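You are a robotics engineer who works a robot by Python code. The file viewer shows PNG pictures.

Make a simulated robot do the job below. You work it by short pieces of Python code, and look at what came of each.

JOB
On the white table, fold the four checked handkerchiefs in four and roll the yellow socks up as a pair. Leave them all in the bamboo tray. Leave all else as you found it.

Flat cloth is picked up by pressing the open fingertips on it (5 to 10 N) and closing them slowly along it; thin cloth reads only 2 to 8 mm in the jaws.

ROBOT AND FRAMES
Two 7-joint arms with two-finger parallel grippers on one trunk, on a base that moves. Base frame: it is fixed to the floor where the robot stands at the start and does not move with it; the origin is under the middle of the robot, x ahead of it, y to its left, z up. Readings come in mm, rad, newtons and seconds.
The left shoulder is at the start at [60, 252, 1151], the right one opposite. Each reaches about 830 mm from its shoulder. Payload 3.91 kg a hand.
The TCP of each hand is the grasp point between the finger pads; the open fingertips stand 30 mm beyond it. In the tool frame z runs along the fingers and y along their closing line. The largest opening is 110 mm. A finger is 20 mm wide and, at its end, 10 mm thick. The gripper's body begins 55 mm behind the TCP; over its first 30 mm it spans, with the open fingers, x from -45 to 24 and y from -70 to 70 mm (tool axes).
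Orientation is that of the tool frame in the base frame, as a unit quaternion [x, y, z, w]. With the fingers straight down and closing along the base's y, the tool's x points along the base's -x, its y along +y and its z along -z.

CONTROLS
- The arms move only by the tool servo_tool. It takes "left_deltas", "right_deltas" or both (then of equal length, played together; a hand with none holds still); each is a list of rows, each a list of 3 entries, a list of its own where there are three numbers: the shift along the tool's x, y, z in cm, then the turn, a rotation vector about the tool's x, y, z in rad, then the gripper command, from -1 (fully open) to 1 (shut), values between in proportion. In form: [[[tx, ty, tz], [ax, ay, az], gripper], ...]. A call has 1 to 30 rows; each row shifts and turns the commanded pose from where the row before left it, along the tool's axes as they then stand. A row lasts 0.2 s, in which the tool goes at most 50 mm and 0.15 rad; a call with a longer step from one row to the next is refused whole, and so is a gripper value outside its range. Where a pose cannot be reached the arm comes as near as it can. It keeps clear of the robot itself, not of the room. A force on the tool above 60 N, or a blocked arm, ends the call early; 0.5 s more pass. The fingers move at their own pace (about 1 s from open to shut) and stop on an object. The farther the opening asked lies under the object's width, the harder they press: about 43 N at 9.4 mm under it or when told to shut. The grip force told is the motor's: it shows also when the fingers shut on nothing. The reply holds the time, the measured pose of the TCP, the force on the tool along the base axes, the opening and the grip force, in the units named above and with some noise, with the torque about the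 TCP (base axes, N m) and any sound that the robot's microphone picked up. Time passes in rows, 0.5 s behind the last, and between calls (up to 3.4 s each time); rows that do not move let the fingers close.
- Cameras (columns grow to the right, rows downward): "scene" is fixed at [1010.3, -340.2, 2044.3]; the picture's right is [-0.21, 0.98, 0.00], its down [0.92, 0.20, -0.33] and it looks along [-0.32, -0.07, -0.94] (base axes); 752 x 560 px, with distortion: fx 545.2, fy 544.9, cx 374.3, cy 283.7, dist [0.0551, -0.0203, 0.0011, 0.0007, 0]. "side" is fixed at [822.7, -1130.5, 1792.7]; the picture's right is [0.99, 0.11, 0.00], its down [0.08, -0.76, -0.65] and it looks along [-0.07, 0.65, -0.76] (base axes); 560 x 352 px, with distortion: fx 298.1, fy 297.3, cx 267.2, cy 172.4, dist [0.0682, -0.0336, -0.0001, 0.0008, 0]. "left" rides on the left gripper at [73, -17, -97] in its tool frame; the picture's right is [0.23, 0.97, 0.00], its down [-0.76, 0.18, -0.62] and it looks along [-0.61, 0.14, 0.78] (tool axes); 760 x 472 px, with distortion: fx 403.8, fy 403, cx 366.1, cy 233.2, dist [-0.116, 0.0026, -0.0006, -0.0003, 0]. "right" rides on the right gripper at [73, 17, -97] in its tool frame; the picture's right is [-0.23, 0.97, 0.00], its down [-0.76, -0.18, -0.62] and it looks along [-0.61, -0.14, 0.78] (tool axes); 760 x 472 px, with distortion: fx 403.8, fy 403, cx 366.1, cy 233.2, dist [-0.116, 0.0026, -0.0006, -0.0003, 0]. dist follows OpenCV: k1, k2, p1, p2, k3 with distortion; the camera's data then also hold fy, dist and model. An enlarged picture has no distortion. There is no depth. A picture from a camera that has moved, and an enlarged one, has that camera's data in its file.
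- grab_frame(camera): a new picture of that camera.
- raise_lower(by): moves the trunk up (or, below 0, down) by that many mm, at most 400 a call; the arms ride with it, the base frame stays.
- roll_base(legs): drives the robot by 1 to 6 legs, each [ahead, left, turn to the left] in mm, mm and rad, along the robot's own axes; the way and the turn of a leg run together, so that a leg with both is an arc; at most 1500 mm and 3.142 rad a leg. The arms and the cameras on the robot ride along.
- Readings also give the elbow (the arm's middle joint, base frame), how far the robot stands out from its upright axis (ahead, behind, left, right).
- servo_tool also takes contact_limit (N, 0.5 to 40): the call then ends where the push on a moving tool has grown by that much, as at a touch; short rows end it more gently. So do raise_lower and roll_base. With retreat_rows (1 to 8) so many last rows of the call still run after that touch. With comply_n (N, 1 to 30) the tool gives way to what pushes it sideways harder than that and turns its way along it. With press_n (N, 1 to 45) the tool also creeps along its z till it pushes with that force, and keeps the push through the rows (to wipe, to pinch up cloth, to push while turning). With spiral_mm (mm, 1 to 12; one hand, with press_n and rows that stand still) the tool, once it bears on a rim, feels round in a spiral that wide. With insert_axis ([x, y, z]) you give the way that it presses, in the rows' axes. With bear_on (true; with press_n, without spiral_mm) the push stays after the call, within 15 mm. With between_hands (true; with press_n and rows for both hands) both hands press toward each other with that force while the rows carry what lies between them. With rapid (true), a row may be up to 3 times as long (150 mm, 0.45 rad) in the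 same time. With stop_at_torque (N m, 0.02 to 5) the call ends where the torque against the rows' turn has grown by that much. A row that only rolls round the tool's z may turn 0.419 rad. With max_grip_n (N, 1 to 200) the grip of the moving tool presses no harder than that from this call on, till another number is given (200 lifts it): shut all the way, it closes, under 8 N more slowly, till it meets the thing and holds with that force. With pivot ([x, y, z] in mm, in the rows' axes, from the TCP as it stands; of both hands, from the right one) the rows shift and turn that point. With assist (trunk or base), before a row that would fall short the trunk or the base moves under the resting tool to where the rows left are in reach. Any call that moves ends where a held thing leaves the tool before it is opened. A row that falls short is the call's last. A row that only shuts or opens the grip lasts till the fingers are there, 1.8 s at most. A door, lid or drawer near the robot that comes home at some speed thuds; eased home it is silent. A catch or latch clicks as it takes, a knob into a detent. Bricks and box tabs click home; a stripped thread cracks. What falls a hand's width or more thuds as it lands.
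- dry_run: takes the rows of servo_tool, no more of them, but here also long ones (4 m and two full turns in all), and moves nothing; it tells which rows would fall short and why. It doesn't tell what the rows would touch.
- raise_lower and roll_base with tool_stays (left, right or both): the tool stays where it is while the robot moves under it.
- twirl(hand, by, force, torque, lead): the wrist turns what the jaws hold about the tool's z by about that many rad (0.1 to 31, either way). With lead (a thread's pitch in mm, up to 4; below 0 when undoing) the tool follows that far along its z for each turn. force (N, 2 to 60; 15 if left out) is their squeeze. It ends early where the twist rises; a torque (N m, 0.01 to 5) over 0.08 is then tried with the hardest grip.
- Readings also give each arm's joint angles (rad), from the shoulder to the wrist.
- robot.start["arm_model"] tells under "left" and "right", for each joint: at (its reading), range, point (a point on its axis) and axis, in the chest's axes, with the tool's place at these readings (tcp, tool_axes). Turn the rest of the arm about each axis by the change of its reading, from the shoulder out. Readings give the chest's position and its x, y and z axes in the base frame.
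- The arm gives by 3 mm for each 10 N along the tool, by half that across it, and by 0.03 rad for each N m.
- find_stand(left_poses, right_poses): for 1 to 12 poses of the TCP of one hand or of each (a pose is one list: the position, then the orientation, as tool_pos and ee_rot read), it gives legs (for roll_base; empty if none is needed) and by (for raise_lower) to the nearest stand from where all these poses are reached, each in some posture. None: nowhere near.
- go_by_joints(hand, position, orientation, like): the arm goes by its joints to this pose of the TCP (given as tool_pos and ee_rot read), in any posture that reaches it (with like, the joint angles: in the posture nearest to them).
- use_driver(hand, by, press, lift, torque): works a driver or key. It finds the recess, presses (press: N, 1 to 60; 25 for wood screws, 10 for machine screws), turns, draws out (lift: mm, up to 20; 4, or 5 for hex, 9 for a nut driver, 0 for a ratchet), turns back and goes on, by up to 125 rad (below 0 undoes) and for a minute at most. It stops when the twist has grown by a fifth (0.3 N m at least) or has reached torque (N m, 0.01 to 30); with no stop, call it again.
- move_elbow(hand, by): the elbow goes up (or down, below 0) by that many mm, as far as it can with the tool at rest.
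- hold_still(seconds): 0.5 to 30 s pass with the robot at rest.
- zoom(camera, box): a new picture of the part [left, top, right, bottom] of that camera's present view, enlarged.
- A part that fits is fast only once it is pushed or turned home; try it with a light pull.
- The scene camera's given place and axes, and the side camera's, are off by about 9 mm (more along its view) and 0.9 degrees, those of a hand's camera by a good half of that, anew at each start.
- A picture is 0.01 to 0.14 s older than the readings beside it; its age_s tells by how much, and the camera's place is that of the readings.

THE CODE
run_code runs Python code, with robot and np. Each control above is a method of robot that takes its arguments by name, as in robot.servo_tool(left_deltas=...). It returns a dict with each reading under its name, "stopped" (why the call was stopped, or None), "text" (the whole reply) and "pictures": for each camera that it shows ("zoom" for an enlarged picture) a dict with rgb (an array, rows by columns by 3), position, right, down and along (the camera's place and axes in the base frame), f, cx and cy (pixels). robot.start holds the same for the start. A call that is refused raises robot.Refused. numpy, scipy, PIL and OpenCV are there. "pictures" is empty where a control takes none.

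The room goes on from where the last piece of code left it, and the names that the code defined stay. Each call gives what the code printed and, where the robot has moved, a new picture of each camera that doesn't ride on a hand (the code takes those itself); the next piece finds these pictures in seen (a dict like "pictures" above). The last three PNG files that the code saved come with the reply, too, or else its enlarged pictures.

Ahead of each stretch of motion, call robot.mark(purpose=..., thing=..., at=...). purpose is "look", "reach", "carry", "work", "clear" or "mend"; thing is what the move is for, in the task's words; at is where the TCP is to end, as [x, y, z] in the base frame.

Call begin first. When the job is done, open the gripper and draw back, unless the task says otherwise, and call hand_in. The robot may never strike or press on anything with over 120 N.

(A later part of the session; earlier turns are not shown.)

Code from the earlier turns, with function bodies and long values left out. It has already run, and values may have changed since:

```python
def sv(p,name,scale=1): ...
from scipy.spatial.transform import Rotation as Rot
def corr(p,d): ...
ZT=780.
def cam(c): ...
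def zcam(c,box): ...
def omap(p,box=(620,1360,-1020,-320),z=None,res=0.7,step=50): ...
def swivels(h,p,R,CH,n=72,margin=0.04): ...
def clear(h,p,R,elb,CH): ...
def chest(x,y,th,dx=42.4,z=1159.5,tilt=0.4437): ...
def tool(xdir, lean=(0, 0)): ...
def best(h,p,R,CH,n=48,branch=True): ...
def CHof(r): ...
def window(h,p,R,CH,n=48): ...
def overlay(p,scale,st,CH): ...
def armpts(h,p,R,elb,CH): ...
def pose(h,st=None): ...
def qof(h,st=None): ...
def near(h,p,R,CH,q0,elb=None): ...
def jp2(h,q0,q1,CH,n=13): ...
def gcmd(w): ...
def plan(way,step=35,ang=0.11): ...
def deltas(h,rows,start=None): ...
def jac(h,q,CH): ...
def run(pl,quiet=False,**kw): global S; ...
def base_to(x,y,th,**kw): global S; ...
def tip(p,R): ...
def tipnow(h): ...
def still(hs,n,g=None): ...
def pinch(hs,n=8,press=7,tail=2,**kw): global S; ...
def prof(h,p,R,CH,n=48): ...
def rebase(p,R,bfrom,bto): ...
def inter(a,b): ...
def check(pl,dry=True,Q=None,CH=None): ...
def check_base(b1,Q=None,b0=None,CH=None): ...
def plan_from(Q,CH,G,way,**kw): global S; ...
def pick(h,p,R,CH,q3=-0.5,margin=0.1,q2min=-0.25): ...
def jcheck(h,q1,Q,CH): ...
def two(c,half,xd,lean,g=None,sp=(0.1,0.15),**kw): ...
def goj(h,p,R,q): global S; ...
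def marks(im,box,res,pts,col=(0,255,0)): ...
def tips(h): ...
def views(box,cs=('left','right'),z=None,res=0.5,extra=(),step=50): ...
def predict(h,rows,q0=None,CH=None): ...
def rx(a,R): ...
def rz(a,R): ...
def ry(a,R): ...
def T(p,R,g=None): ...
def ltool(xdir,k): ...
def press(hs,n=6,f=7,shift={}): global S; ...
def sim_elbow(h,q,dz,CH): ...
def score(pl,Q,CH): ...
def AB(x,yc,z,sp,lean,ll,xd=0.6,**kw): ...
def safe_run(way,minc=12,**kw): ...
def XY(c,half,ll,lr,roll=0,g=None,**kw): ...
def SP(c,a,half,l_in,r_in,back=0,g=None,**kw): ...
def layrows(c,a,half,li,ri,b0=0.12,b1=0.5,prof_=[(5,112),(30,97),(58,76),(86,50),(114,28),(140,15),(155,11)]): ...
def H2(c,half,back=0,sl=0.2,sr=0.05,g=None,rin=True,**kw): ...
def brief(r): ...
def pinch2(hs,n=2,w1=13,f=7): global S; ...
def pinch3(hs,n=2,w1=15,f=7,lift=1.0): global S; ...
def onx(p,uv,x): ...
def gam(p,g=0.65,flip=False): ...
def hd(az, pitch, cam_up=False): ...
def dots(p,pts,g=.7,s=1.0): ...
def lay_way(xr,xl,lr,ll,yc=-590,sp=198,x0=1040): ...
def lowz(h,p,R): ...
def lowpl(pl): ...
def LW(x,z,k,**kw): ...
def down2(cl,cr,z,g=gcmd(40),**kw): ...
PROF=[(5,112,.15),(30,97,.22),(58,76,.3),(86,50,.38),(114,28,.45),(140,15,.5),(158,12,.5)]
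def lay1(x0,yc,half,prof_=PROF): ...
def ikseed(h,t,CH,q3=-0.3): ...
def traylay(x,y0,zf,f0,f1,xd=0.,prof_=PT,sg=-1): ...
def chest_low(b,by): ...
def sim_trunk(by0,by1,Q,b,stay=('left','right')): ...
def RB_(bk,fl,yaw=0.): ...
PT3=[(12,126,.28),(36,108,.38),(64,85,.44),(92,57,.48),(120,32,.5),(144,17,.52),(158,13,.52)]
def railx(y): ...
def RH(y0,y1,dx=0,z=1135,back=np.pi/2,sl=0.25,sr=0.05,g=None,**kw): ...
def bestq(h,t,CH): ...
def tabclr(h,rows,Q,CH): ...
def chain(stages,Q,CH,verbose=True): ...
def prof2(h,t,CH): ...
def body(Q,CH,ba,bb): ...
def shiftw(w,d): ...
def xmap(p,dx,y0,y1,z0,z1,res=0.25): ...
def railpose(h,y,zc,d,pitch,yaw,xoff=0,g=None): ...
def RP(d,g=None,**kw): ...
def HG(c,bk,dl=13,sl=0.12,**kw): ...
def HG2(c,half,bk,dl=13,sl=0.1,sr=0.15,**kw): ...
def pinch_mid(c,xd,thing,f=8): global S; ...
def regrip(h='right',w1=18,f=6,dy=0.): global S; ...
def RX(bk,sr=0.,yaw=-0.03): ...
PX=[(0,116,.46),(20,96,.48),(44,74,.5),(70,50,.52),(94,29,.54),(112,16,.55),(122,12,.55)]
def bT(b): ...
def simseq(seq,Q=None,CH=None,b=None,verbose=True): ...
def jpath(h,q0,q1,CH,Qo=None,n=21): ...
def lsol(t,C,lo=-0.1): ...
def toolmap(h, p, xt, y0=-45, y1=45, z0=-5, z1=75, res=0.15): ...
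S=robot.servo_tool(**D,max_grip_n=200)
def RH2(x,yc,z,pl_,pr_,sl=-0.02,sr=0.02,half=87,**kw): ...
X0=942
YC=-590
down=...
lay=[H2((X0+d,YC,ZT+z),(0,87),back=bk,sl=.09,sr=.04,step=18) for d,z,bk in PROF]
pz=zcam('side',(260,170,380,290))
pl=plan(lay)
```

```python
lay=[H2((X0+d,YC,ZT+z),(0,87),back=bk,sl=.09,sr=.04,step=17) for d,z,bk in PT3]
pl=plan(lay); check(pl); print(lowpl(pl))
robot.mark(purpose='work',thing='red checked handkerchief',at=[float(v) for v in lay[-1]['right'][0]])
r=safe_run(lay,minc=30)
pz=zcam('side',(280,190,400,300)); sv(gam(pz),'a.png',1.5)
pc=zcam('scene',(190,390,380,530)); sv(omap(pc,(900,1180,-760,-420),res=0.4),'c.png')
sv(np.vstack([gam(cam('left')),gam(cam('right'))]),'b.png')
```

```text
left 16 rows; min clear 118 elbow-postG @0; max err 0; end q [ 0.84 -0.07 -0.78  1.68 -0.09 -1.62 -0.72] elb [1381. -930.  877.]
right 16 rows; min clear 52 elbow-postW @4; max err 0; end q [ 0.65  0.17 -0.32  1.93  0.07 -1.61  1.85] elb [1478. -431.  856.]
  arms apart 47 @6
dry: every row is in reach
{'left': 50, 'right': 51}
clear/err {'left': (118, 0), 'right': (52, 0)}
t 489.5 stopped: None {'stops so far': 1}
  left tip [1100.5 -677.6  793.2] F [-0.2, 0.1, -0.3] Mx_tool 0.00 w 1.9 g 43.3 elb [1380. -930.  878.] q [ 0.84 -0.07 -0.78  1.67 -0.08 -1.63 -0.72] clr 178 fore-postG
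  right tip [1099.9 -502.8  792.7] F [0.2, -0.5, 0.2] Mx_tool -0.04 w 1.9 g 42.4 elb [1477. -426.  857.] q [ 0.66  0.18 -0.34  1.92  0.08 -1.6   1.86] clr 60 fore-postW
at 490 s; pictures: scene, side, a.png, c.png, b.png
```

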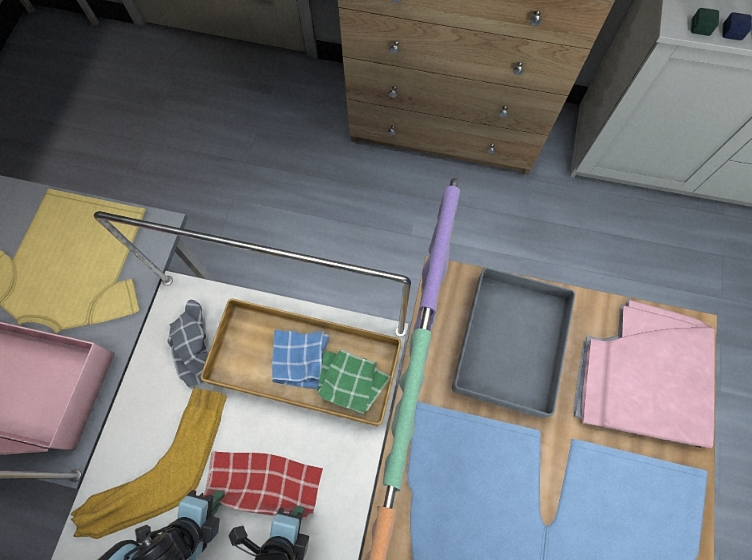

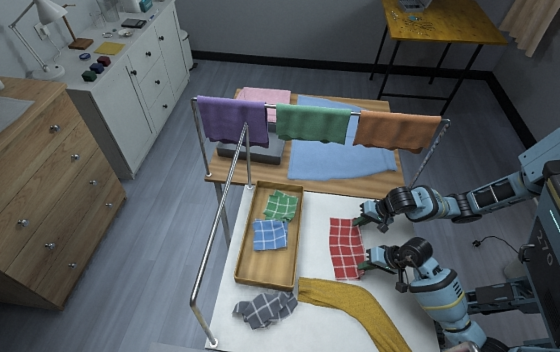

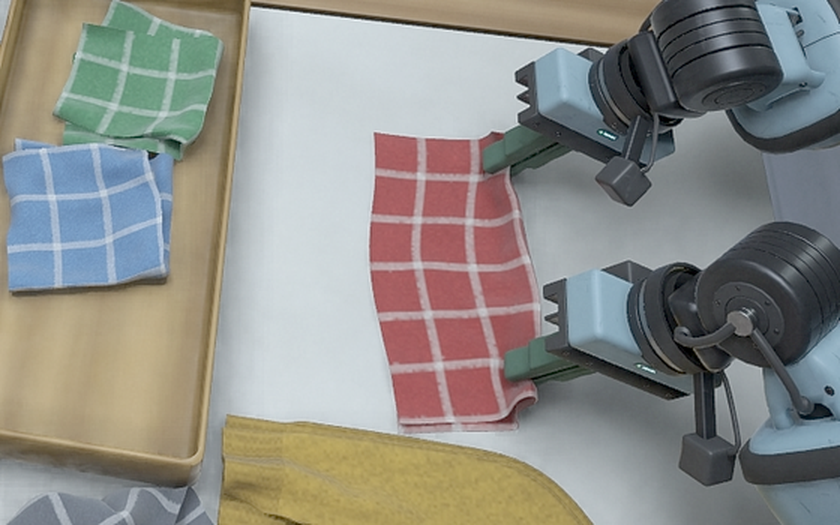

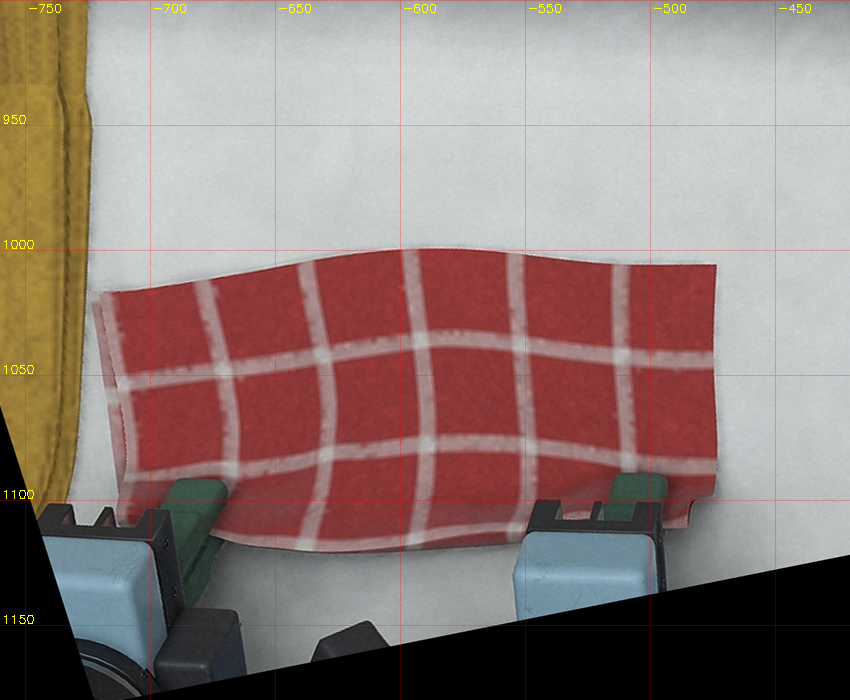

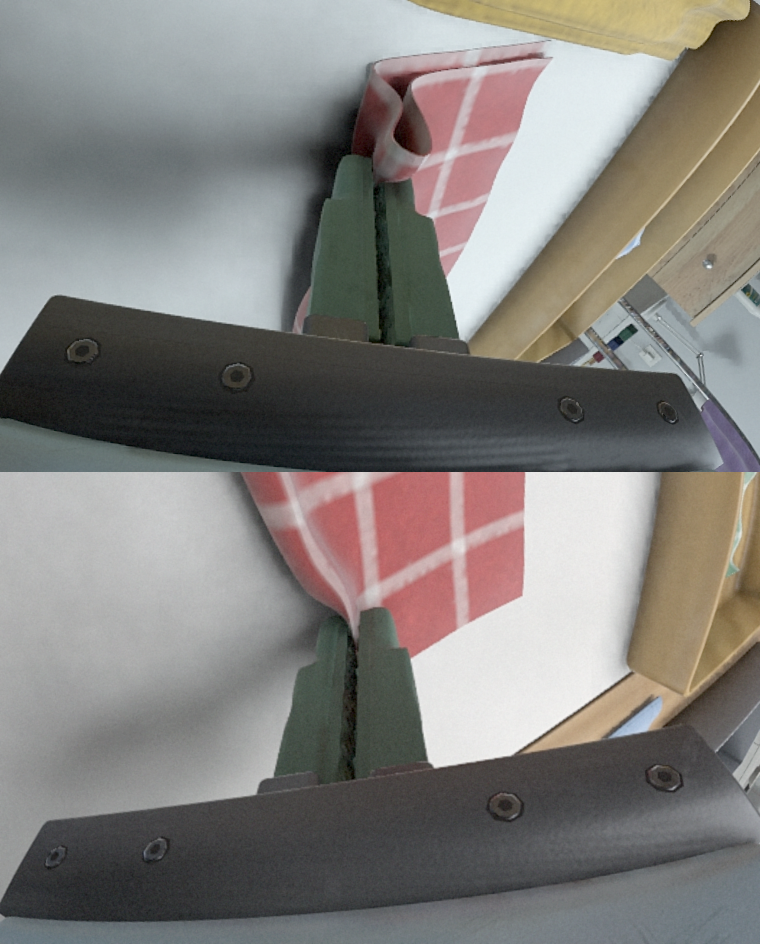

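```python
rel=[H2((1103,YC,ZT+14.5),(0,87),back=.54,sl=.09,sr=.04,g=gcmd(11)),H2((1108,YC,ZT+17),(0,87),back=.56,sl=.09,sr=.04,g=gcmd(20),n=2),H2((1126,YC,ZT+36),(0,87),back=.56,sl=.09,sr=.04,step=10)]
park=T((1250,-746,852),tool(-1.3,(-0.7,0.35)),gcmd(30))
go=[dict(left=T((1175,-715,842),tool(-1.45,(-0.6,0.22)),gcmd(25)),right=T((1120,-520,860),tool(-1.0,(-0.36,0.03)),gcmd(35))),
    dict(left=park,right=T((1072,-594,850),tool(0,(-0.1,0)),gcmd(55)))]
Q,C,bb=simseq([('rel',rel),('go',go)])
pl=plan(rel+go); check(pl); print(lowpl(pl))
robot.mark(purpose='clear',thing='red checked handkerchief',at=[float(v) for v in rel[-1]['right'][0]])
r=safe_run(rel,minc=30)
pc=zcam('scene',(190,410,360,540)); sv(omap(pc,(960,1180,-760,-440),res=0.35),'c.png')
pz=zcam('side',(310,205,390,290)); sv(gam(pz),'a.png',1.5)
```

```text
rel      | l clr 180 fore-postG tab 66 err 0 q6min -1.70 q4 1.69-1.80 end q3 -0.82 q5 -0.14 q7 -0.70 | r clr 61 fore-postW tab 78 err 0 q6min -1.65 q4 1.95-2.08 end q3 -0.33 q5 0.07 q7 1.88 | apart 47 n 6
go       | l clr 194 fore-postG tab 67 err 0 q6min -1.70 q4 1.87-2.44 end q3 -0.84 q5 -0.35 q7 -0.38 | r clr 11 elbow-postW tab 84 err 0 q6min -1.95 q4 1.51-2.07 end q3 -0.75 q5 0.64 q7 0.68 | apart 53 n 16
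left 22 rows; min clear 180 fore-postG @0; max err 0; end q [ 0.28  0.25 -0.84  2.44 -0.35 -1.36 -0.38] elb [ 1551. -1051.   842.]
right 22 rows; min clear 11 elbow-postW @19; max err 0; end q [ 1.24  0.19 -0.75  1.51  0.64 -1.92  0.68] elb [1326. -420.  963.]
  arms apart 47 @0
dry: every row is in reach
{'left': 49, 'right': 51}
clear/err {'left': (180, 0), 'right': (62, 0)}
t 491.3 stopped: None {'stops so far': 1}
  left tip [1125.8 -676.7  815.2] F [-0.3, 0.3, -0.2] Mx_tool 0.03 w 20.0 g 0.1 elb [1392. -934.  871.] q [ 0.8  -0.06 -0.83  1.8  -0.14 -1.7  -0.7 ] clr 193 fore-postG
  right tip [1125.8 -503.4  815.6] F [0.2, -0.6, 0.3] Mx_tool -0.06 w 20.0 g 0.0 elb [1497. -422.  852.] q [ 0.6   0.2  -0.33  2.07  0.07 -1.65  1.87] clr 65 fore-postW
at 491 s; pictures: scene, side, c.png, a.png
```

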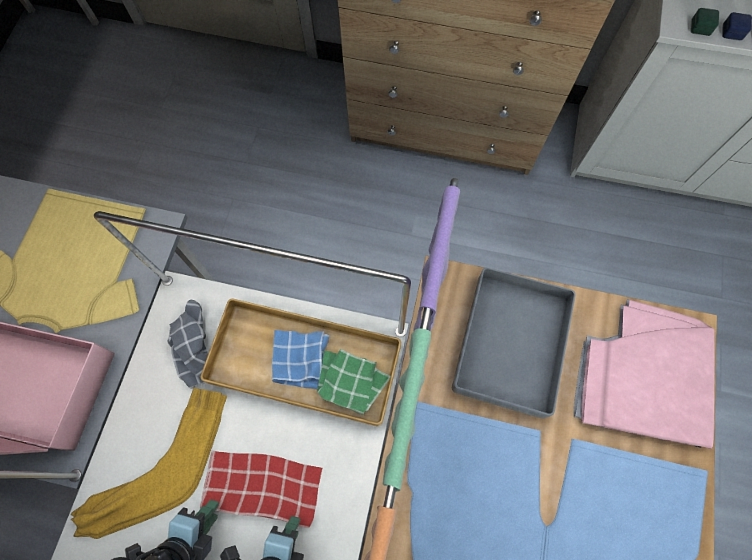

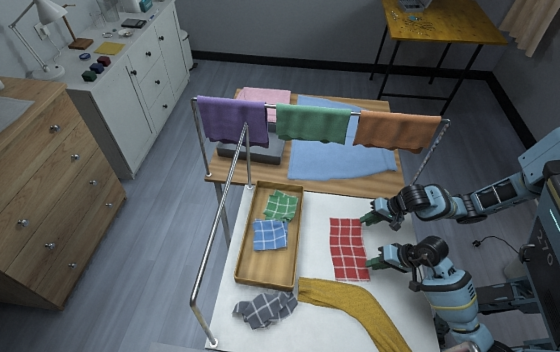

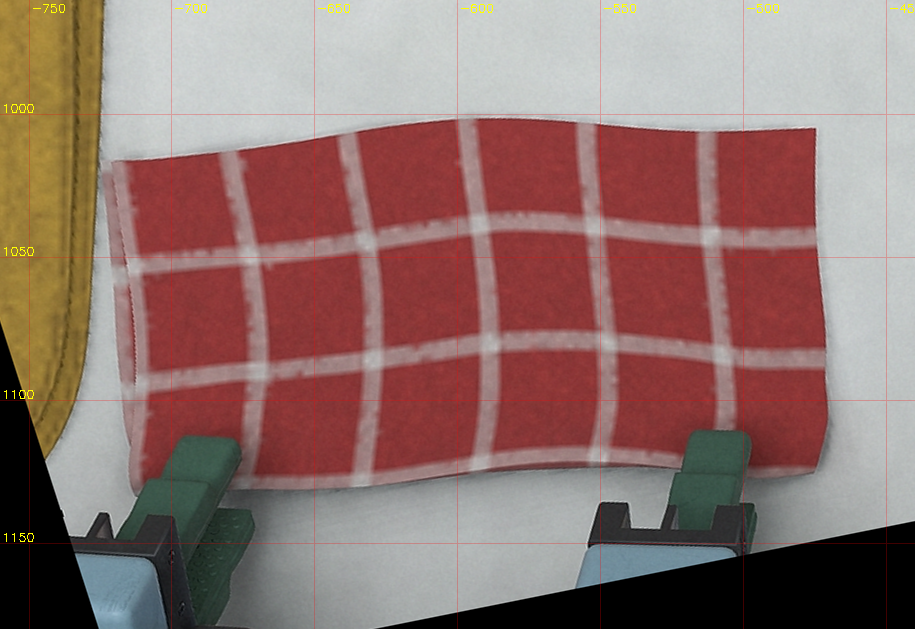

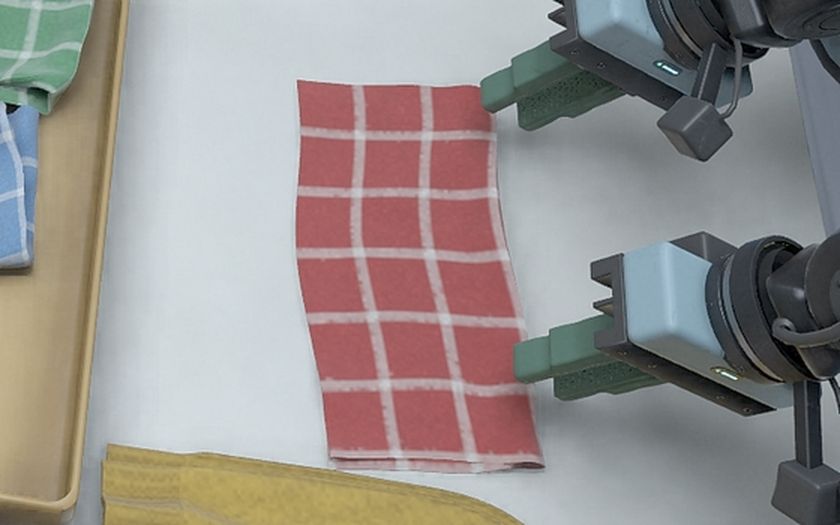

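```python
C=CHof(S)
tg=T((1066,-595,845),tool(0.08,(-0.08,0)),gcmd(55))
print(prof2('right',tg,C)); print(prof2('right',T((1062,-595,785),tool(0.08,(0,0))),C)); print(prof2('right',T((950,-595,955),tool(0.08,(-0.16,0))),C))
for mid in [T((1110,-600,850),tool(-1.2,(-0.4,0.0))),T((1090,-610,860),tool(-0.9,(-0.35,-0.15))),T((1080,-590,850),tool(-0.6,(-0.45,0.0))),T((1080,-600,850),tool(-1.2,(-0.15,0.12))),T((1060,-600,860),tool(-0.3,(-0.5,-0.1)))]:
    go=[dict(left=park,right=mid),dict(right=tg)]
    Q,C,bb=simseq([('go',go)])
so=[(clear('right',tg[0],tg[1],ee,C)[0],qq) for qq,ee in swivels('right',tg[0],tg[1],C,60,margin=0.08) if qq[5]<0 and -0.6<qq[2]<0.3 and qq[1]<1 and qq[1]+.38*qq[0]>.17]
for c,qq in so: print(int(c),qq.round(2),jpath('right',qof('right'),qq,C,Q['left'])[0])
```

```text
-0.7:39(954) -0.8:19(968) -0.9:1(984) -1.0:-12(1002) -1.1:-23(1023) -1.3:-40(1045) -1.4:-50(1068) -1.5:-39(1092) -1.7:-50(1116)
-0.1:155(928) -0.2:134(927) -0.3:113(928) -0.4:92(932) -0.6:72(939) -0.7:53(948) -0.8:35(959) -0.9:20(972) -1.0:7(988) -1.1:-2(1004) -1.3:-9(1023) -1.4:-24(1042) -1.5:-30(1062) -1.7:-25(1082)
0.0:143(1063) -0.1:129(1062) -0.2:115(1063) -0.3:102(1065) -0.5:89(1070) -0.6:77(1076) -0.7:66(1084) -0.8:58(1093) -0.9:51(1103) -1.1:42(1115) -1.2:36(1128) -1.3:33(1141) -1.4:33(1155) -1.6:30(1169) -1.7:31(1183)
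go       | l clr 202 fore-postG tab 70 err 0 q6min -1.67 q4 1.96-2.44 end q3 -0.85 q5 -0.35 q7 -0.37 | r clr 21 elbow-postW tab 82 err 0 q6min -1.91 q4 1.45-2.05 end q3 -0.75 q5 0.65 q7 0.59 | apart 44 n 17
go       | l clr 199 fore-postG tab 72 err 0 q6min -1.68 q4 1.92-2.44 end q3 -0.85 q5 -0.35 q7 -0.37 | r clr 17 elbow-postW tab 81 err 0 q6min -1.90 q4 1.45-2.05 end q3 -0.77 q5 0.67 q7 0.60 | apart 46 n 17
go       | l clr 197 fore-postG tab 69 err 0 q6min -1.68 q4 1.89-2.44 end q3 -0.85 q5 -0.35 q7 -0.37 | r clr 13 elbow-postW tab 83 err 0 q6min -1.89 q4 1.45-2.06 end q3 -0.78 q5 0.68 q7 0.60 | apart 47 n 17
go       | l clr 200 fore-postG tab 71 err 0 q6min -1.67 q4 1.94-2.44 end q3 -0.85 q5 -0.35 q7 -0.37 | r clr -16 elbow-postW tab 78 err 0 q6min -1.95 q4 1.45-2.01 end q3 -1.03 q5 0.92 q7 0.74 | apart 40 n 18
go       | l clr 196 fore-postG tab 68 err 0 q6min -1.69 q4 1.87-2.44 end q3 -0.85 q5 -0.35 q7 -0.37 | r clr 4 elbow-postW tab 80 err 0 q6min -1.88 q4 1.45-2.06 end q3 -0.81 q5 0.70 q7 0.62 | apart 47 n 18
at 491 s; pictures: none, as the robot has not moved
```

```python
go=[dict(left=park)]
Q,C,bb=simseq([('go',go)])
for z,ln in [(830,-0.14),(820,-0.1)]:
    tg=T((1066,-595,z),tool(0.08,(ln,0)),gcmd(55))
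    so=[(clear('right',tg[0],tg[1],ee,C)[0],qq) for qq,ee in swivels('right',tg[0],tg[1],C,60,margin=0.06) if qq[5]<0 and -0.6<qq[2]<0.3 and qq[1]<1 and qq[1]+.38*qq[0]>.17]
    for c,qq in so:
        s,o=jpath('right',qof('right'),qq,C,Q['left']); print(z,int(c),qq.round(2),s,'min tip z',min(k[4][2] for k in o).round())
```

```text
go       | l clr 202 fore-postG tab 70 err 0 q6min -1.67 q4 1.96-2.44 end q3 -0.85 q5 -0.35 q7 -0.37 | apart 61 n 5
830 65 [ 1.1   0.05 -0.54  1.5   0.34 -1.93  0.41] 64 fore-postW @0 tab 66 apart 156 min tip z 808.0
820 67 [ 1.11  0.04 -0.54  1.44  0.35 -1.93  0.4 ] 64 fore-postW @0 tab 66 apart 158 min tip z 803.0
at 491 s; pictures: none, as the robot has not moved
```

```python
for ln,z in [(-0.25,835),(-0.3,830)]:
  for sr in (0,-0.08):
    go=[dict(left=park,right=T((1100,-570,838),tool(-1.0,(-0.42,sr)),gcmd(35))),dict(right=T((1072,-595,z),tool(0.08,(ln,sr/2)),gcmd(55)))]
    dn=[dict(right=T((1064,-595,803),tool(0.08,(-0.06,0)))),dict(right=T((1062,-595,786),tool(0.08,(0,0))))]
    lf=[dict(right=T((1050,-595,860),tool(0.08,(-0.09,0)))),dict(right=T((960,-590,950),tool(0.08,(-0.17,0))))]
    print(ln,z,sr); Q,C,bb=simseq([('go',go),('dn',dn),('lift',lf)])
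```

```text
-0.25 835 0
go       | l clr 200 fore-postG tab 71 err 0 q6min -1.67 q4 1.94-2.44 end q3 -0.85 q5 -0.35 q7 -0.37 | r clr 4 elbow-postW tab 78 err 0 q6min -1.81 q4 1.64-2.05 end q3 -0.81 q5 0.57 q7 0.66 | apart 49 n 16
dn       | r clr 12 elbow-postW tab 113 err 0 q6min -1.80 q4 1.25-1.51 end q3 -0.81 q5 0.67 q7 0.53 | apart 177 n 3
lift     | r clr 21 elbow-postW tab 129 err 0 q6min -1.89 q4 0.99-1.39 end q3 -0.75 q5 0.68 q7 0.42 | apart 192 n 7
-0.25 835 -0.08
go       | l clr 200 fore-postG tab 71 err 0 q6min -1.67 q4 1.94-2.44 end q3 -0.85 q5 -0.35 q7 -0.37 | r clr 2 elbow-postW tab 83 err 0 q6min -1.77 q4 1.64-2.06 end q3 -0.79 q5 0.60 q7 0.65 | apart 51 n 16
dn       | r clr 9 elbow-postW tab 113 err 0 q6min -1.80 q4 1.25-1.51 end q3 -0.82 q5 0.68 q7 0.54 | apart 179 n 3
lift     | r clr 20 elbow-postW tab 130 err 0 q6min -1.89 q4 0.99-1.39 end q3 -0.75 q5 0.69 q7 0.42 | apart 192 n 7
-0.3 830 0
go       | l clr 200 fore-postG tab 71 err 0 q6min -1.67 q4 1.94-2.44 end q3 -0.85 q5 -0.35 q7 -0.37 | r clr 3 elbow-postW tab 78 err 0 q6min -1.81 q4 1.67-2.05 end q3 -0.83 q5 0.53 q7 0.68 | apart 49 n 16
dn       | r clr 7 elbow-postW tab 108 err 0 q6min -1.80 q4 1.25-1.58 end q3 -0.81 q5 0.67 q7 0.53 | apart 172 n 4
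lift     | r clr 21 elbow-postW tab 129 err 0 q6min -1.89 q4 0.99-1.39 end q3 -0.75 q5 0.69 q7 0.42 | apart 192 n 7
-0.3 830 -0.08
go       | l clr 200 fore-postG tab 71 err 0 q6min -1.67 q4 1.94-2.44 end q3 -0.85 q5 -0.35 q7 -0.37 | r clr 2 elbow-postW tab 83 err 0 q6min -1.77 q4 1.68-2.06 end q3 -0.81 q5 0.56 q7 0.67 | apart 51 n 16
dn       | r clr 5 elbow-postW tab 107 err 0 q6min -1.80 q4 1.25-1.59 end q3 -0.82 q5 0.68 q7 0.54 | apart 175 n 4
lift     | r clr 20 elbow-postW tab 130 err 0 q6min -1.88 q4 0.99-1.39 end q3 -0.76 q5 0.69 q7 0.42 | apart 192 n 7
at 491 s; pictures: none, as the robot has not moved
```

```python
go=[dict(left=park,right=T((1122,-530,838),tool(-1.5,(-0.48,0.02)),gcmd(55)))]
robot.mark(purpose='reach',thing='red checked handkerchief',at=[1062,-595,815])
pl=plan(go); check(pl)
r=safe_run(go,minc=30)
C=CHof(S)
tg=T((1068,-595,826),tool(0.08,(-0.19,0)),gcmd(55))
so=[(abs(qq[2]+0.3),qq) for qq,ee in swivels('right',tg[0],tg[1],C,90,margin=0.08) if qq[5]<0 and -0.7<qq[2]<0.3 and qq[1]<1 and qq[1]+.38*qq[0]>.19]
qr=min(so,key=lambda s:s[0])[1]; s,o=jpath('right',qof('right'),qr,C,qof('left')); print(qr.round(2),s,'min tip z',min(k[4][2] for k in o).round())
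def gbj(h,t,q):
    global S
    S=robot.go_by_joints(hand=h,position=[float(v) for v in t[0]],orientation=[float(v) for v in Rot.from_matrix(t[1]).as_quat()],like=[float(v) for v in q]); brief(S); return S
if min(k[0] for k in o)>40 and min(k[4][2] for k in o)>805 and min(k[3] for k in o)>50:
    gbj('right',tg,qr)
    pr_=cam('right'); sv(gam(pr_),'a.png')
    sv(views((990,1140,-680,-500),cs=('right',),res=0.25,z=ZT+4,step=10)[0],'b.png')
```

```text
left 5 rows; min clear 203 fore-postG @0; max err 0; end q [ 0.28  0.26 -0.85  2.44 -0.35 -1.37 -0.37] elb [ 1548. -1053.   842.]
right 5 rows; min clear 67 fore-postW @0; max err 0; end q [ 0.7   0.16 -0.38  2.06  0.09 -1.79  1.84] elb [1464. -434.  860.]
  arms apart 56 @0
dry: every row is in reach
clear/err {'left': (203, 0), 'right': (67, 0)}
t 492.9 stopped: None {'stops so far': 1}
  left tip [1249.4 -745.7  852.9] F [-0.4, 0.3, -0.3] Mx_tool 0.01 w 30.0 g 0.0 elb [ 1549. -1052.   842.] q [ 0.28  0.26 -0.85  2.44 -0.35 -1.36 -0.37] clr 230 hand-postG
  right tip [1122.  -529.8  838.3] F [0.2, -0.4, 0.4] Mx_tool -0.05 w 55.5 g 0.0 elb [1464. -431.  862.] q [ 0.7   0.17 -0.38  2.06  0.1  -1.79  1.85] clr 72 fore-postW
[ 1.02 -0.02 -0.44  1.55  0.18 -1.92  0.31] 71 fore-postW @0 tab 65 apart 146 min tip z 824.0
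t 495.4 stopped: None {'stops so far': 1}
  left tip [1249.7 -745.9  852.9] F [-0.5, 0.1, -0.2] Mx_tool 0.03 w 30.0 g 0.1 elb [ 1549. -1052.   842.] q [ 0.28  0.25 -0.85  2.44 -0.35 -1.37 -0.37] clr 230 hand-postG
  right tip [1068.1 -595.   825.5] F [0.2, -0.1, 0.5] Mx_tool 0.02 w 55.5 g 0.0 elb [1368. -487.  912.] q [ 1.02 -0.02 -0.44  1.55  0.18 -1.93  0.3 ] clr 93 elbow-postW
at 495 s; pictures: scene, side, a.png, b.png
```

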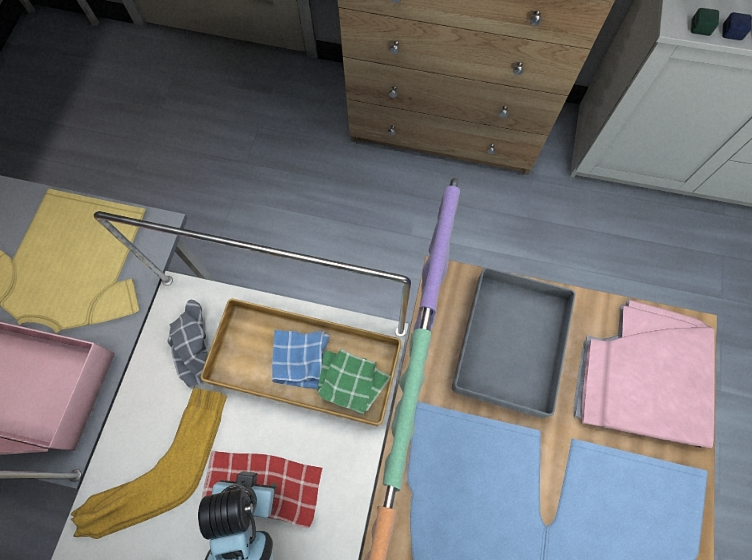

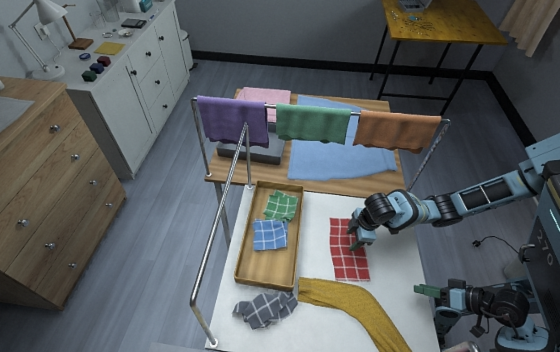

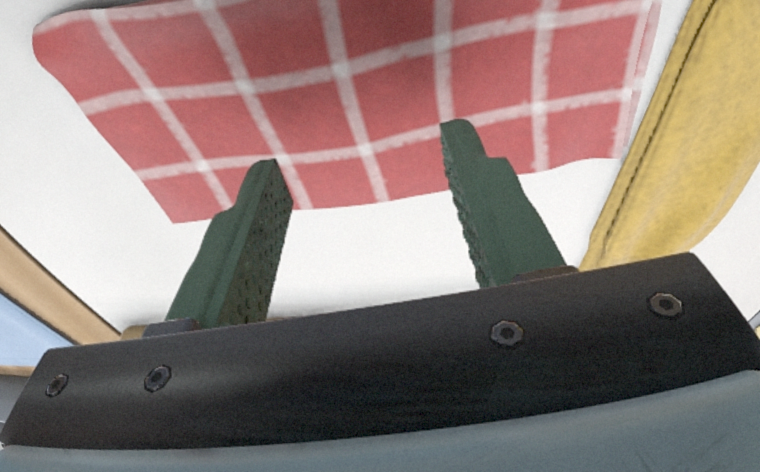

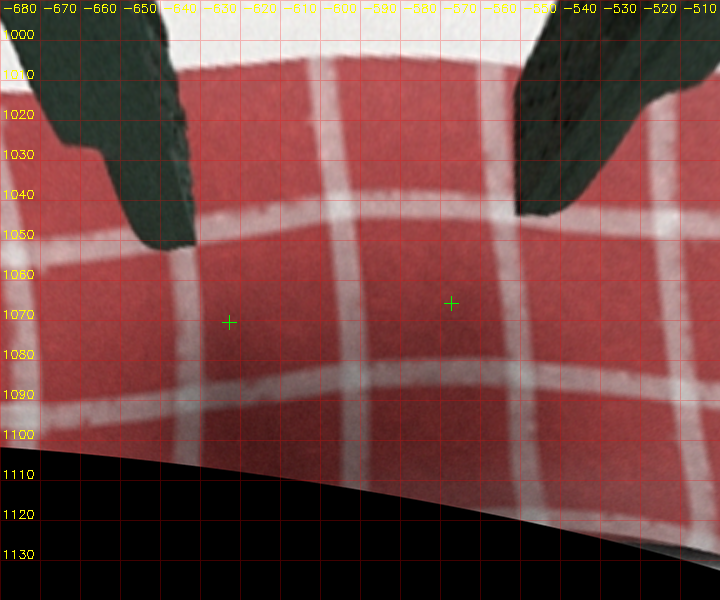

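```python
dn=[dict(right=T((1064,-592.5,806),tool(0.08,(-0.07,0))),step=15),dict(right=T((1063,-592.5,790),tool(0.08,(0,0))),step=10)]
pl=plan(dn); check(pl)
r=safe_run(dn,minc=30)
zr=zcam('right',(220,60,520,250))
def flatview(h,p,w=60):
    t=tipnow(h); return omap(p,(t[0]-45,t[0]+45,t[1]-w,t[1]+w),z=t[2]-1,res=0.15,step=10)
sv(gam(zr),'a.png'); sv(toolmap('right',zr,10,y0=-55,y1=55,z0=5,z1=60),'b.png')
```

```text
right 4 rows; min clear 93 elbow-postW @0; max err 0; end q [ 1.1  -0.06 -0.42  1.27  0.23 -1.92  0.27] elb [1346. -497.  932.]
  arms apart 155 @0
dry: every row is in reach
clear/err {'right': (93, 0)}
t 496.5 stopped: None {'stops so far': 1}
  left tip [1249.7 -745.9  852.9] F [-0.5, 0.0, -0.3] Mx_tool 0.02 w 30.0 g 0.0 elb [ 1549. -1052.   842.] q [ 0.28  0.25 -0.85  2.44 -0.35 -1.37 -0.37] clr 230 hand-postG
  right tip [1062.5 -592.7  790.1] F [0.2, -0.4, 0.6] Mx_tool 0.06 w 55.5 g 0.0 elb [1346. -497.  931.] q [ 1.1  -0.06 -0.41  1.27  0.23 -1.92  0.27] clr 97 elbow-postW
at 497 s; pictures: scene, side, a.png, b.png
```

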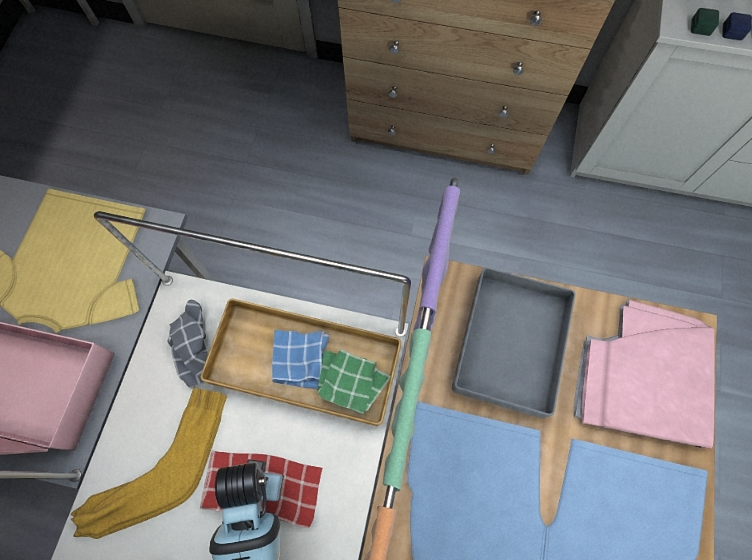

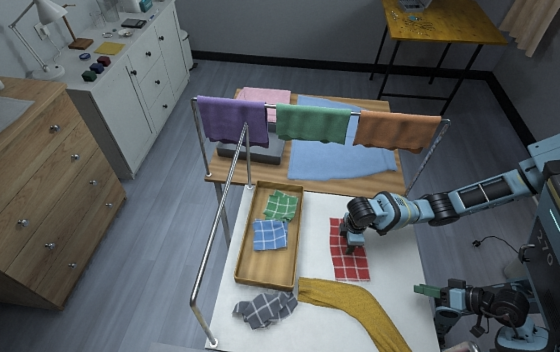

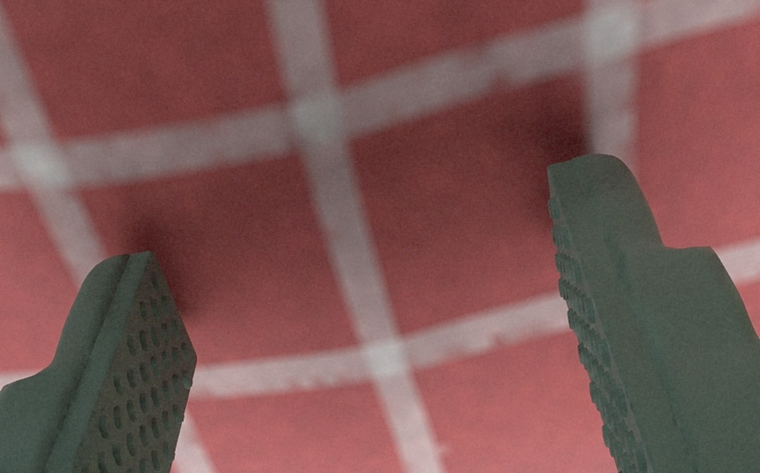

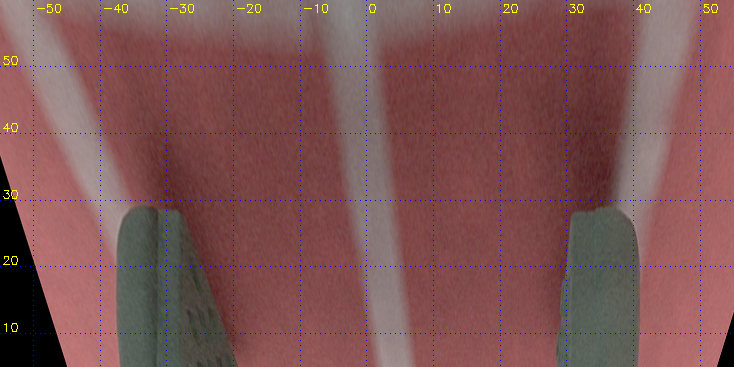

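```python
robot.mark(purpose='work',thing='red checked handkerchief',at=[1063,-592,812])
r=press(['right'],n=4,f=8,shift={'right':(0,0.5,-4)})
r=pinch3(['right'],n=7,w1=16,f=8)
zr=zcam('right',(200,30,540,250)); sv(gam(zr),'a.png')
pz=zcam('side',(310,205,390,290)); sv(gam(pz),'b.png',1.5)
```

```text
t 497.5 stopped: None {'stops so far': 1}
  left tip [1250.4 -745.7  852.8] F [-0.5, 0.0, -0.3] Mx_tool 0.03 w 30.0 g 0.1 elb [ 1549. -1052.   842.] q [ 0.28  0.26 -0.85  2.44 -0.35 -1.36 -0.37] clr 231 hand-postG
  right tip [1063.5 -591.9  781.2] F [0.9, -0.5, 9.1] Mx_tool 0.20 w 55.5 g 0.1 elb [1349. -496.  929.] q [ 1.09 -0.06 -0.42  1.26  0.23 -1.89  0.27] clr 96 elbow-postW
slow: 505.5 [(16.3, 1.8)]
t 507.3 stopped: None {'stops so far': 1}
  left tip [1250.3 -745.9  852.9] F [-0.6, 0.3, -0.1] Mx_tool 0.03 w 30.0 g 0.1 elb [ 1549. -1052.   842.] q [ 0.28  0.26 -0.85  2.44 -0.35 -1.37 -0.37] clr 231 hand-postG
  right tip [1062.3 -592.7  781.5] F [-0.6, -1.9, 6.2] Mx_tool 0.05 w 2.2 g 43.0 elb [1349. -497.  929.] q [ 1.09 -0.06 -0.42  1.25  0.23 -1.89  0.27] clr 97 elbow-postW
at 507 s; pictures: scene, side, a.png, b.png
```

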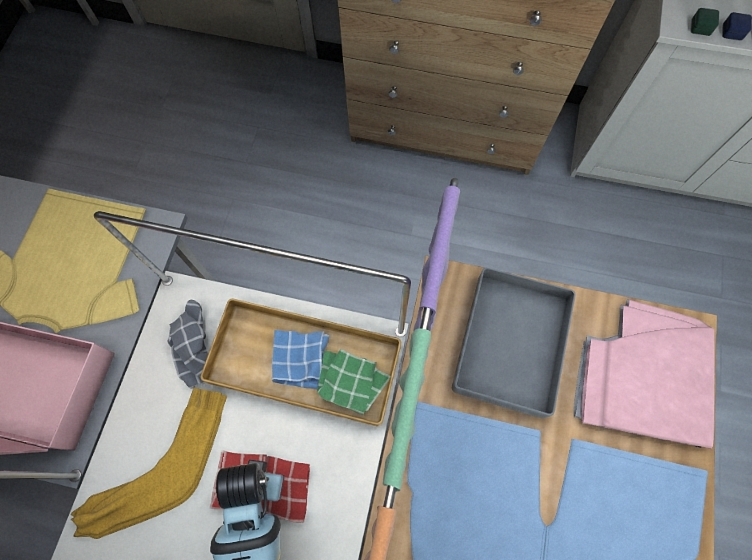

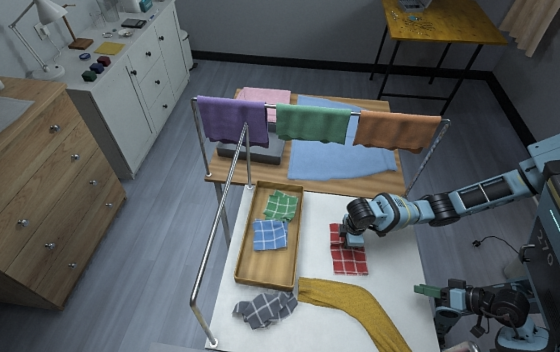

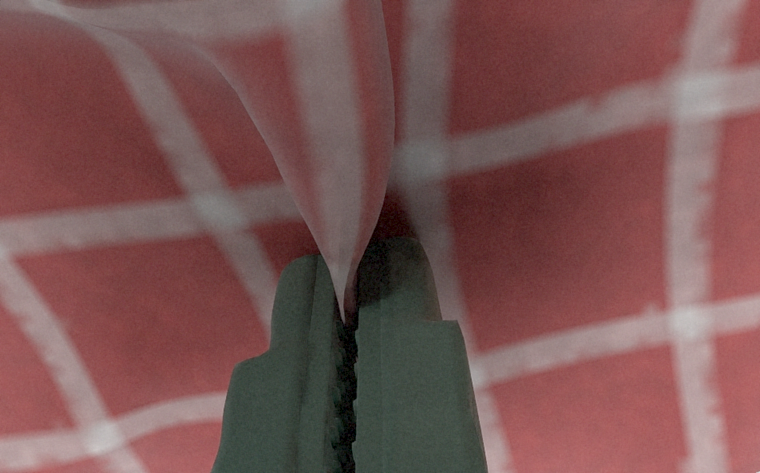

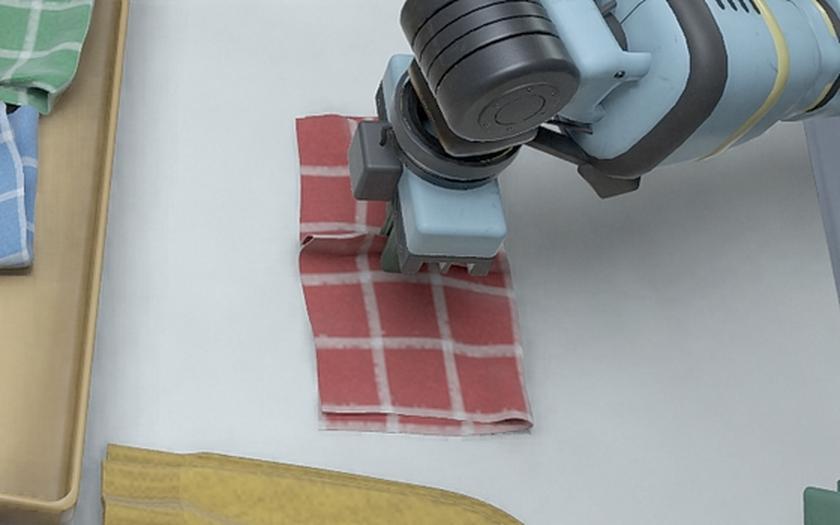

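```python
lf=[dict(right=T((1061,-592.7,800),tool(0.08,(-0.03,0))),step=7),dict(right=T((1052,-592.7,850),tool(0.08,(-0.11,0))),step=13),dict(right=T((1030,-592.7,895),tool(0.08,(-0.17,0))),step=16),dict(right=T((975,-600,945),tool(0.04,(-0.19,0))),step=22)]
pl=plan(lf); check(pl)
robot.mark(purpose='work',thing='red checked handkerchief',at=[float(v) for v in lf[-1]['right'][0]])
r=safe_run(lf,minc=30)
pz=zcam('side',(280,170,380,270)); sv(gam(pz),'b.png',1.5)
sv(np.vstack([gam(cam('left')),gam(cam('right'))]),'a.png')
```

```text
right 15 rows; min clear 51 elbow-postW @10; max err 0; end q [ 1.5  -0.02 -0.57  1.11  0.47 -1.89  0.42] elb [1274. -480. 1039.]
  arms apart 161 @0
dry: every row is in reach
clear/err {'right': (51, 0)}
t 510.8 stopped: None {'stops so far': 1}
  left tip [1250.  -745.7  852.7] F [-0.7, 0.2, -0.2] Mx_tool 0.04 w 30.0 g 0.1 elb [ 1549. -1052.   842.] q [ 0.28  0.25 -0.85  2.44 -0.35 -1.36 -0.37] clr 231 hand-postG
  right tip [ 974.8 -599.1  942.6] F [0.6, -0.4, 0.3] Mx_tool 0.08 w 2.2 g 43.4 elb [1280. -512. 1025.] q [ 1.44 -0.13 -0.36  1.11  0.21 -1.93  0.28] clr 100 elbow-towel
at 512 s; pictures: scene, side, b.png, a.png
```

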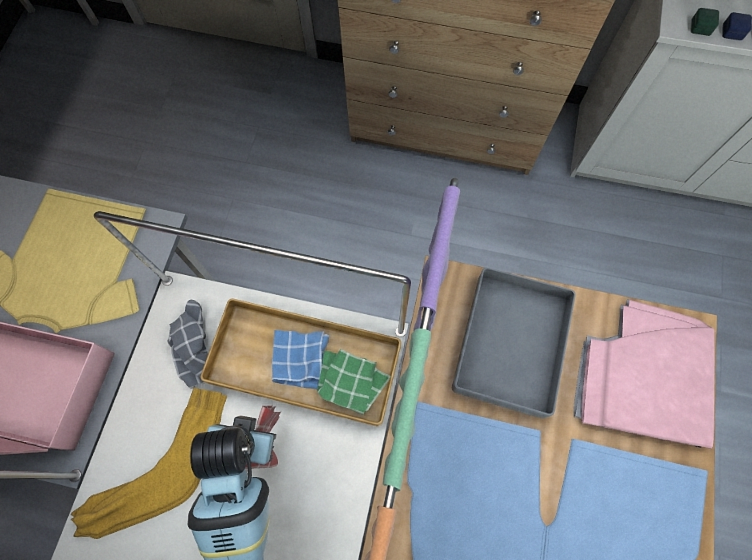

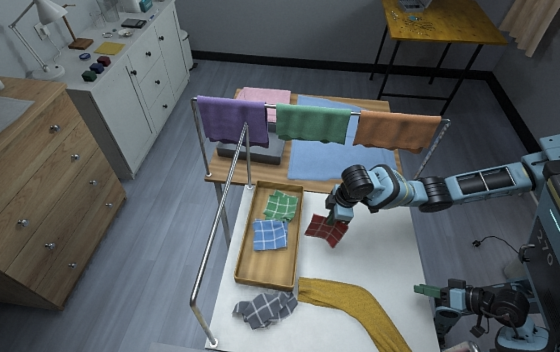

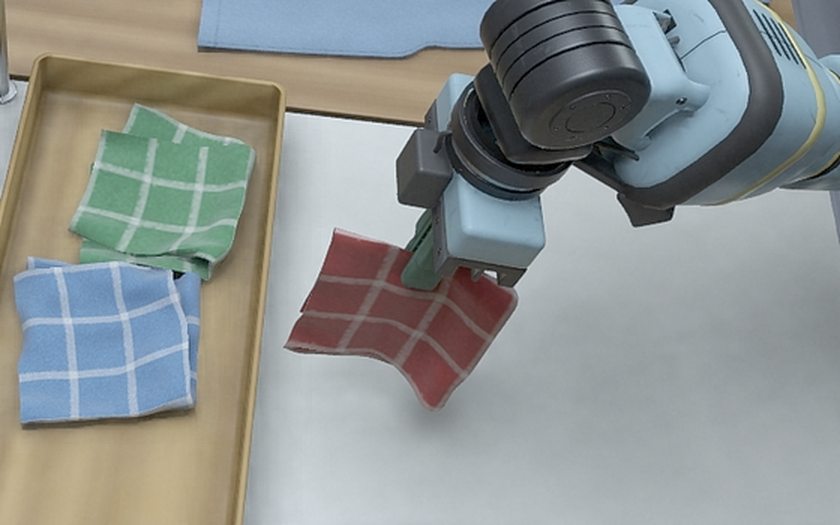

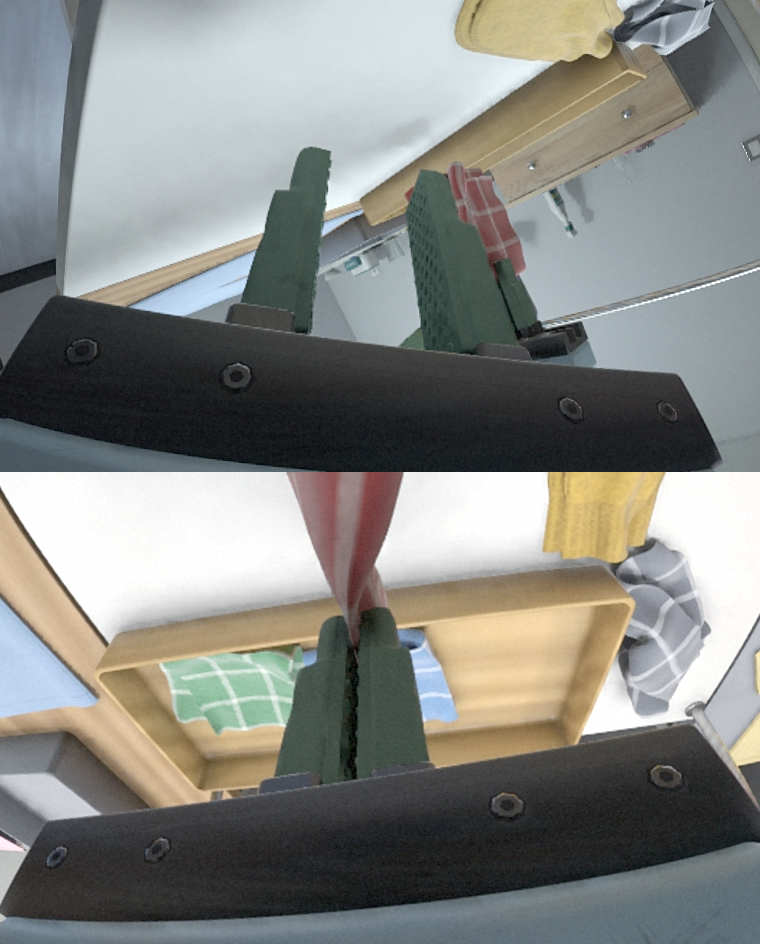

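```python
YW=0.12
def layw(x0,y0,z0,yaw,prof=PX): return [dict(right=T((x0+d*np.cos(yaw),y0+d*np.sin(yaw),z0+z),RX(bk,0,yaw)),step=16) for d,z,bk in prof]
turn=[dict(right=T((925,-555,965),RX(.3,0,YW-0.03)))]
bt=(1464,-783,3.08)
app=[dict(right=T((722,-596,925),RX(.44,0,YW)),step=25)]
lay=layw(716,-597,793,YW)
Q,C,bb=simseq([('turn',turn),('base',bt),('app',app),('lay',lay)])
pl=plan(turn); check(pl)
```

```text
turn     | r clr 101 elbow-towel tab 186 err 0 q6min -1.93 q4 0.97-1.10 end q3 0.00 q5 -0.11 q7 1.53 | apart 186 n 14
base [1464.   -783.      3.08] {'left': '94 hand-postG tip [1104. -796.  853.]', 'right': '74 hand-rail tip [ 774. -616.  965.]'}
app      | r clr 68 hand-rail tab 205 err 0 q6min -1.68 q4 0.76-0.92 end q3 0.03 q5 -0.08 q7 1.51 | apart 191 n 3
lay      | r clr 73 hand-rail tab 54 err 0 q6min -1.46 q4 0.72-1.50 end q3 -0.02 q5 -0.08 q7 1.43 | apart 138 n 16
right 14 rows; min clear 101 elbow-towel @0; max err 0; end q [ 1.51 -0.23  0.    0.97 -0.11 -1.78  1.53] elb [1272. -532. 1050.]
  arms apart 187 @13
dry: every row is in reach
at 512 s; pictures: scene, side
```

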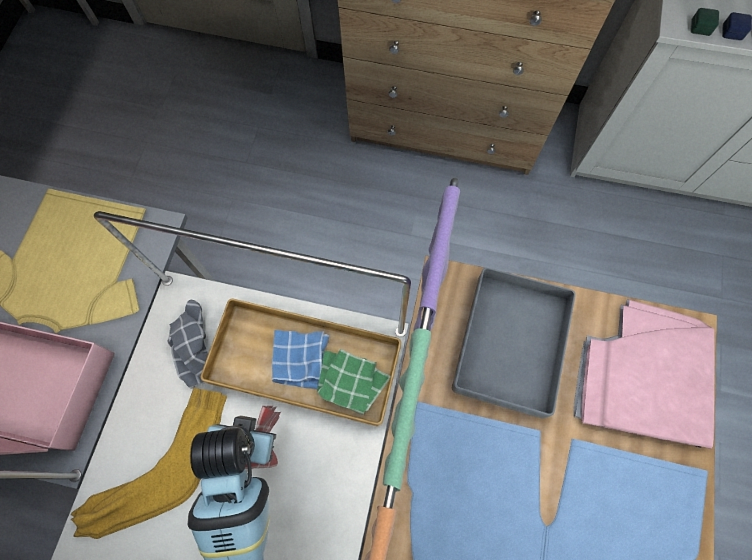

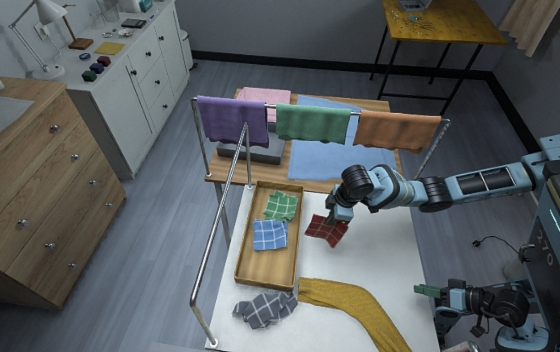

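```python
robot.mark(purpose='carry',thing='red checked handkerchief',at=[float(v) for v in lay[-1]['right'][0]])
r=safe_run(turn,minc=30)
r=base_to(*bt)
pl=plan(app); check(pl)
r=safe_run(app,minc=30)
pz=zcam('side',(230,175,310,265)); sv(gam(pz),'b.png',1.5)
pc=zcam('scene',(230,290,360,400)); sv(gam(pc),'a.png')
sv(gam(cam('right')),'c.png')
```

```text
clear/err {'right': (101, 0)}
t 515.2 stopped: None {'stops so far': 1}
  left tip [1250.1 -745.7  852.7] F [-0.6, 0.1, -0.2] Mx_tool 0.04 w 30.0 g 0.1 elb [ 1549. -1052.   842.] q [ 0.28  0.26 -0.85  2.44 -0.35 -1.36 -0.37] clr 231 hand-postG
  right tip [ 924.9 -555.3  963.8] F [0.2, -0.4, 0.1] Mx_tool -0.05 w 2.2 g 42.7 elb [1272. -533. 1051.] q [ 1.51 -0.23  0.01  0.97 -0.12 -1.78  1.53] clr 118 elbow-towel
base [1468.2, -778.9, 3.077]
t 517.1 stopped: None {'stops so far': 1}
  left tip [1104.4 -796.6  852.4] F [-0.6, 0.1, -0.3] Mx_tool 0.02 w 30.0 g 0.1 elb [ 1414. -1093.   842.] q [ 0.28  0.26 -0.85  2.44 -0.35 -1.37 -0.37] clr 94 hand-postG
  right tip [ 773.5 -615.9  963.5] F [0.2, -0.6, 0.2] Mx_tool -0.02 w 2.2 g 43.2 elb [1120. -583. 1051.] q [ 1.51 -0.23  0.01  0.97 -0.12 -1.78  1.52] clr 74 hand-rail
right 3 rows; min clear 69 hand-rail @2; max err 0; end q [ 1.53 -0.18  0.03  0.77 -0.09 -1.46  1.5 ] elb [1115. -567. 1054.]
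  arms apart 192 @0
dry: every row is in reach
clear/err {'right': (69, 0)}
t 518.5 stopped: None {'stops so far': 1}
  left tip [1104.8 -796.5  852.8] F [-0.3, 0.2, -0.3] Mx_tool -0.01 w 30.0 g 0.1 elb [ 1414. -1093.   842.] q [ 0.28  0.26 -0.85  2.44 -0.35 -1.37 -0.37] clr 94 hand-postG
  right tip [ 722.3 -595.7  925.4] F [0.2, -0.4, 0.4] Mx_tool -0.02 w 2.2 g 43.4 elb [1115. -567. 1055.] q [ 1.53 -0.18  0.04  0.77 -0.09 -1.46  1.5 ] clr 69 hand-rail
at 519 s; pictures: scene, side, b.png, a.png, c.png
```

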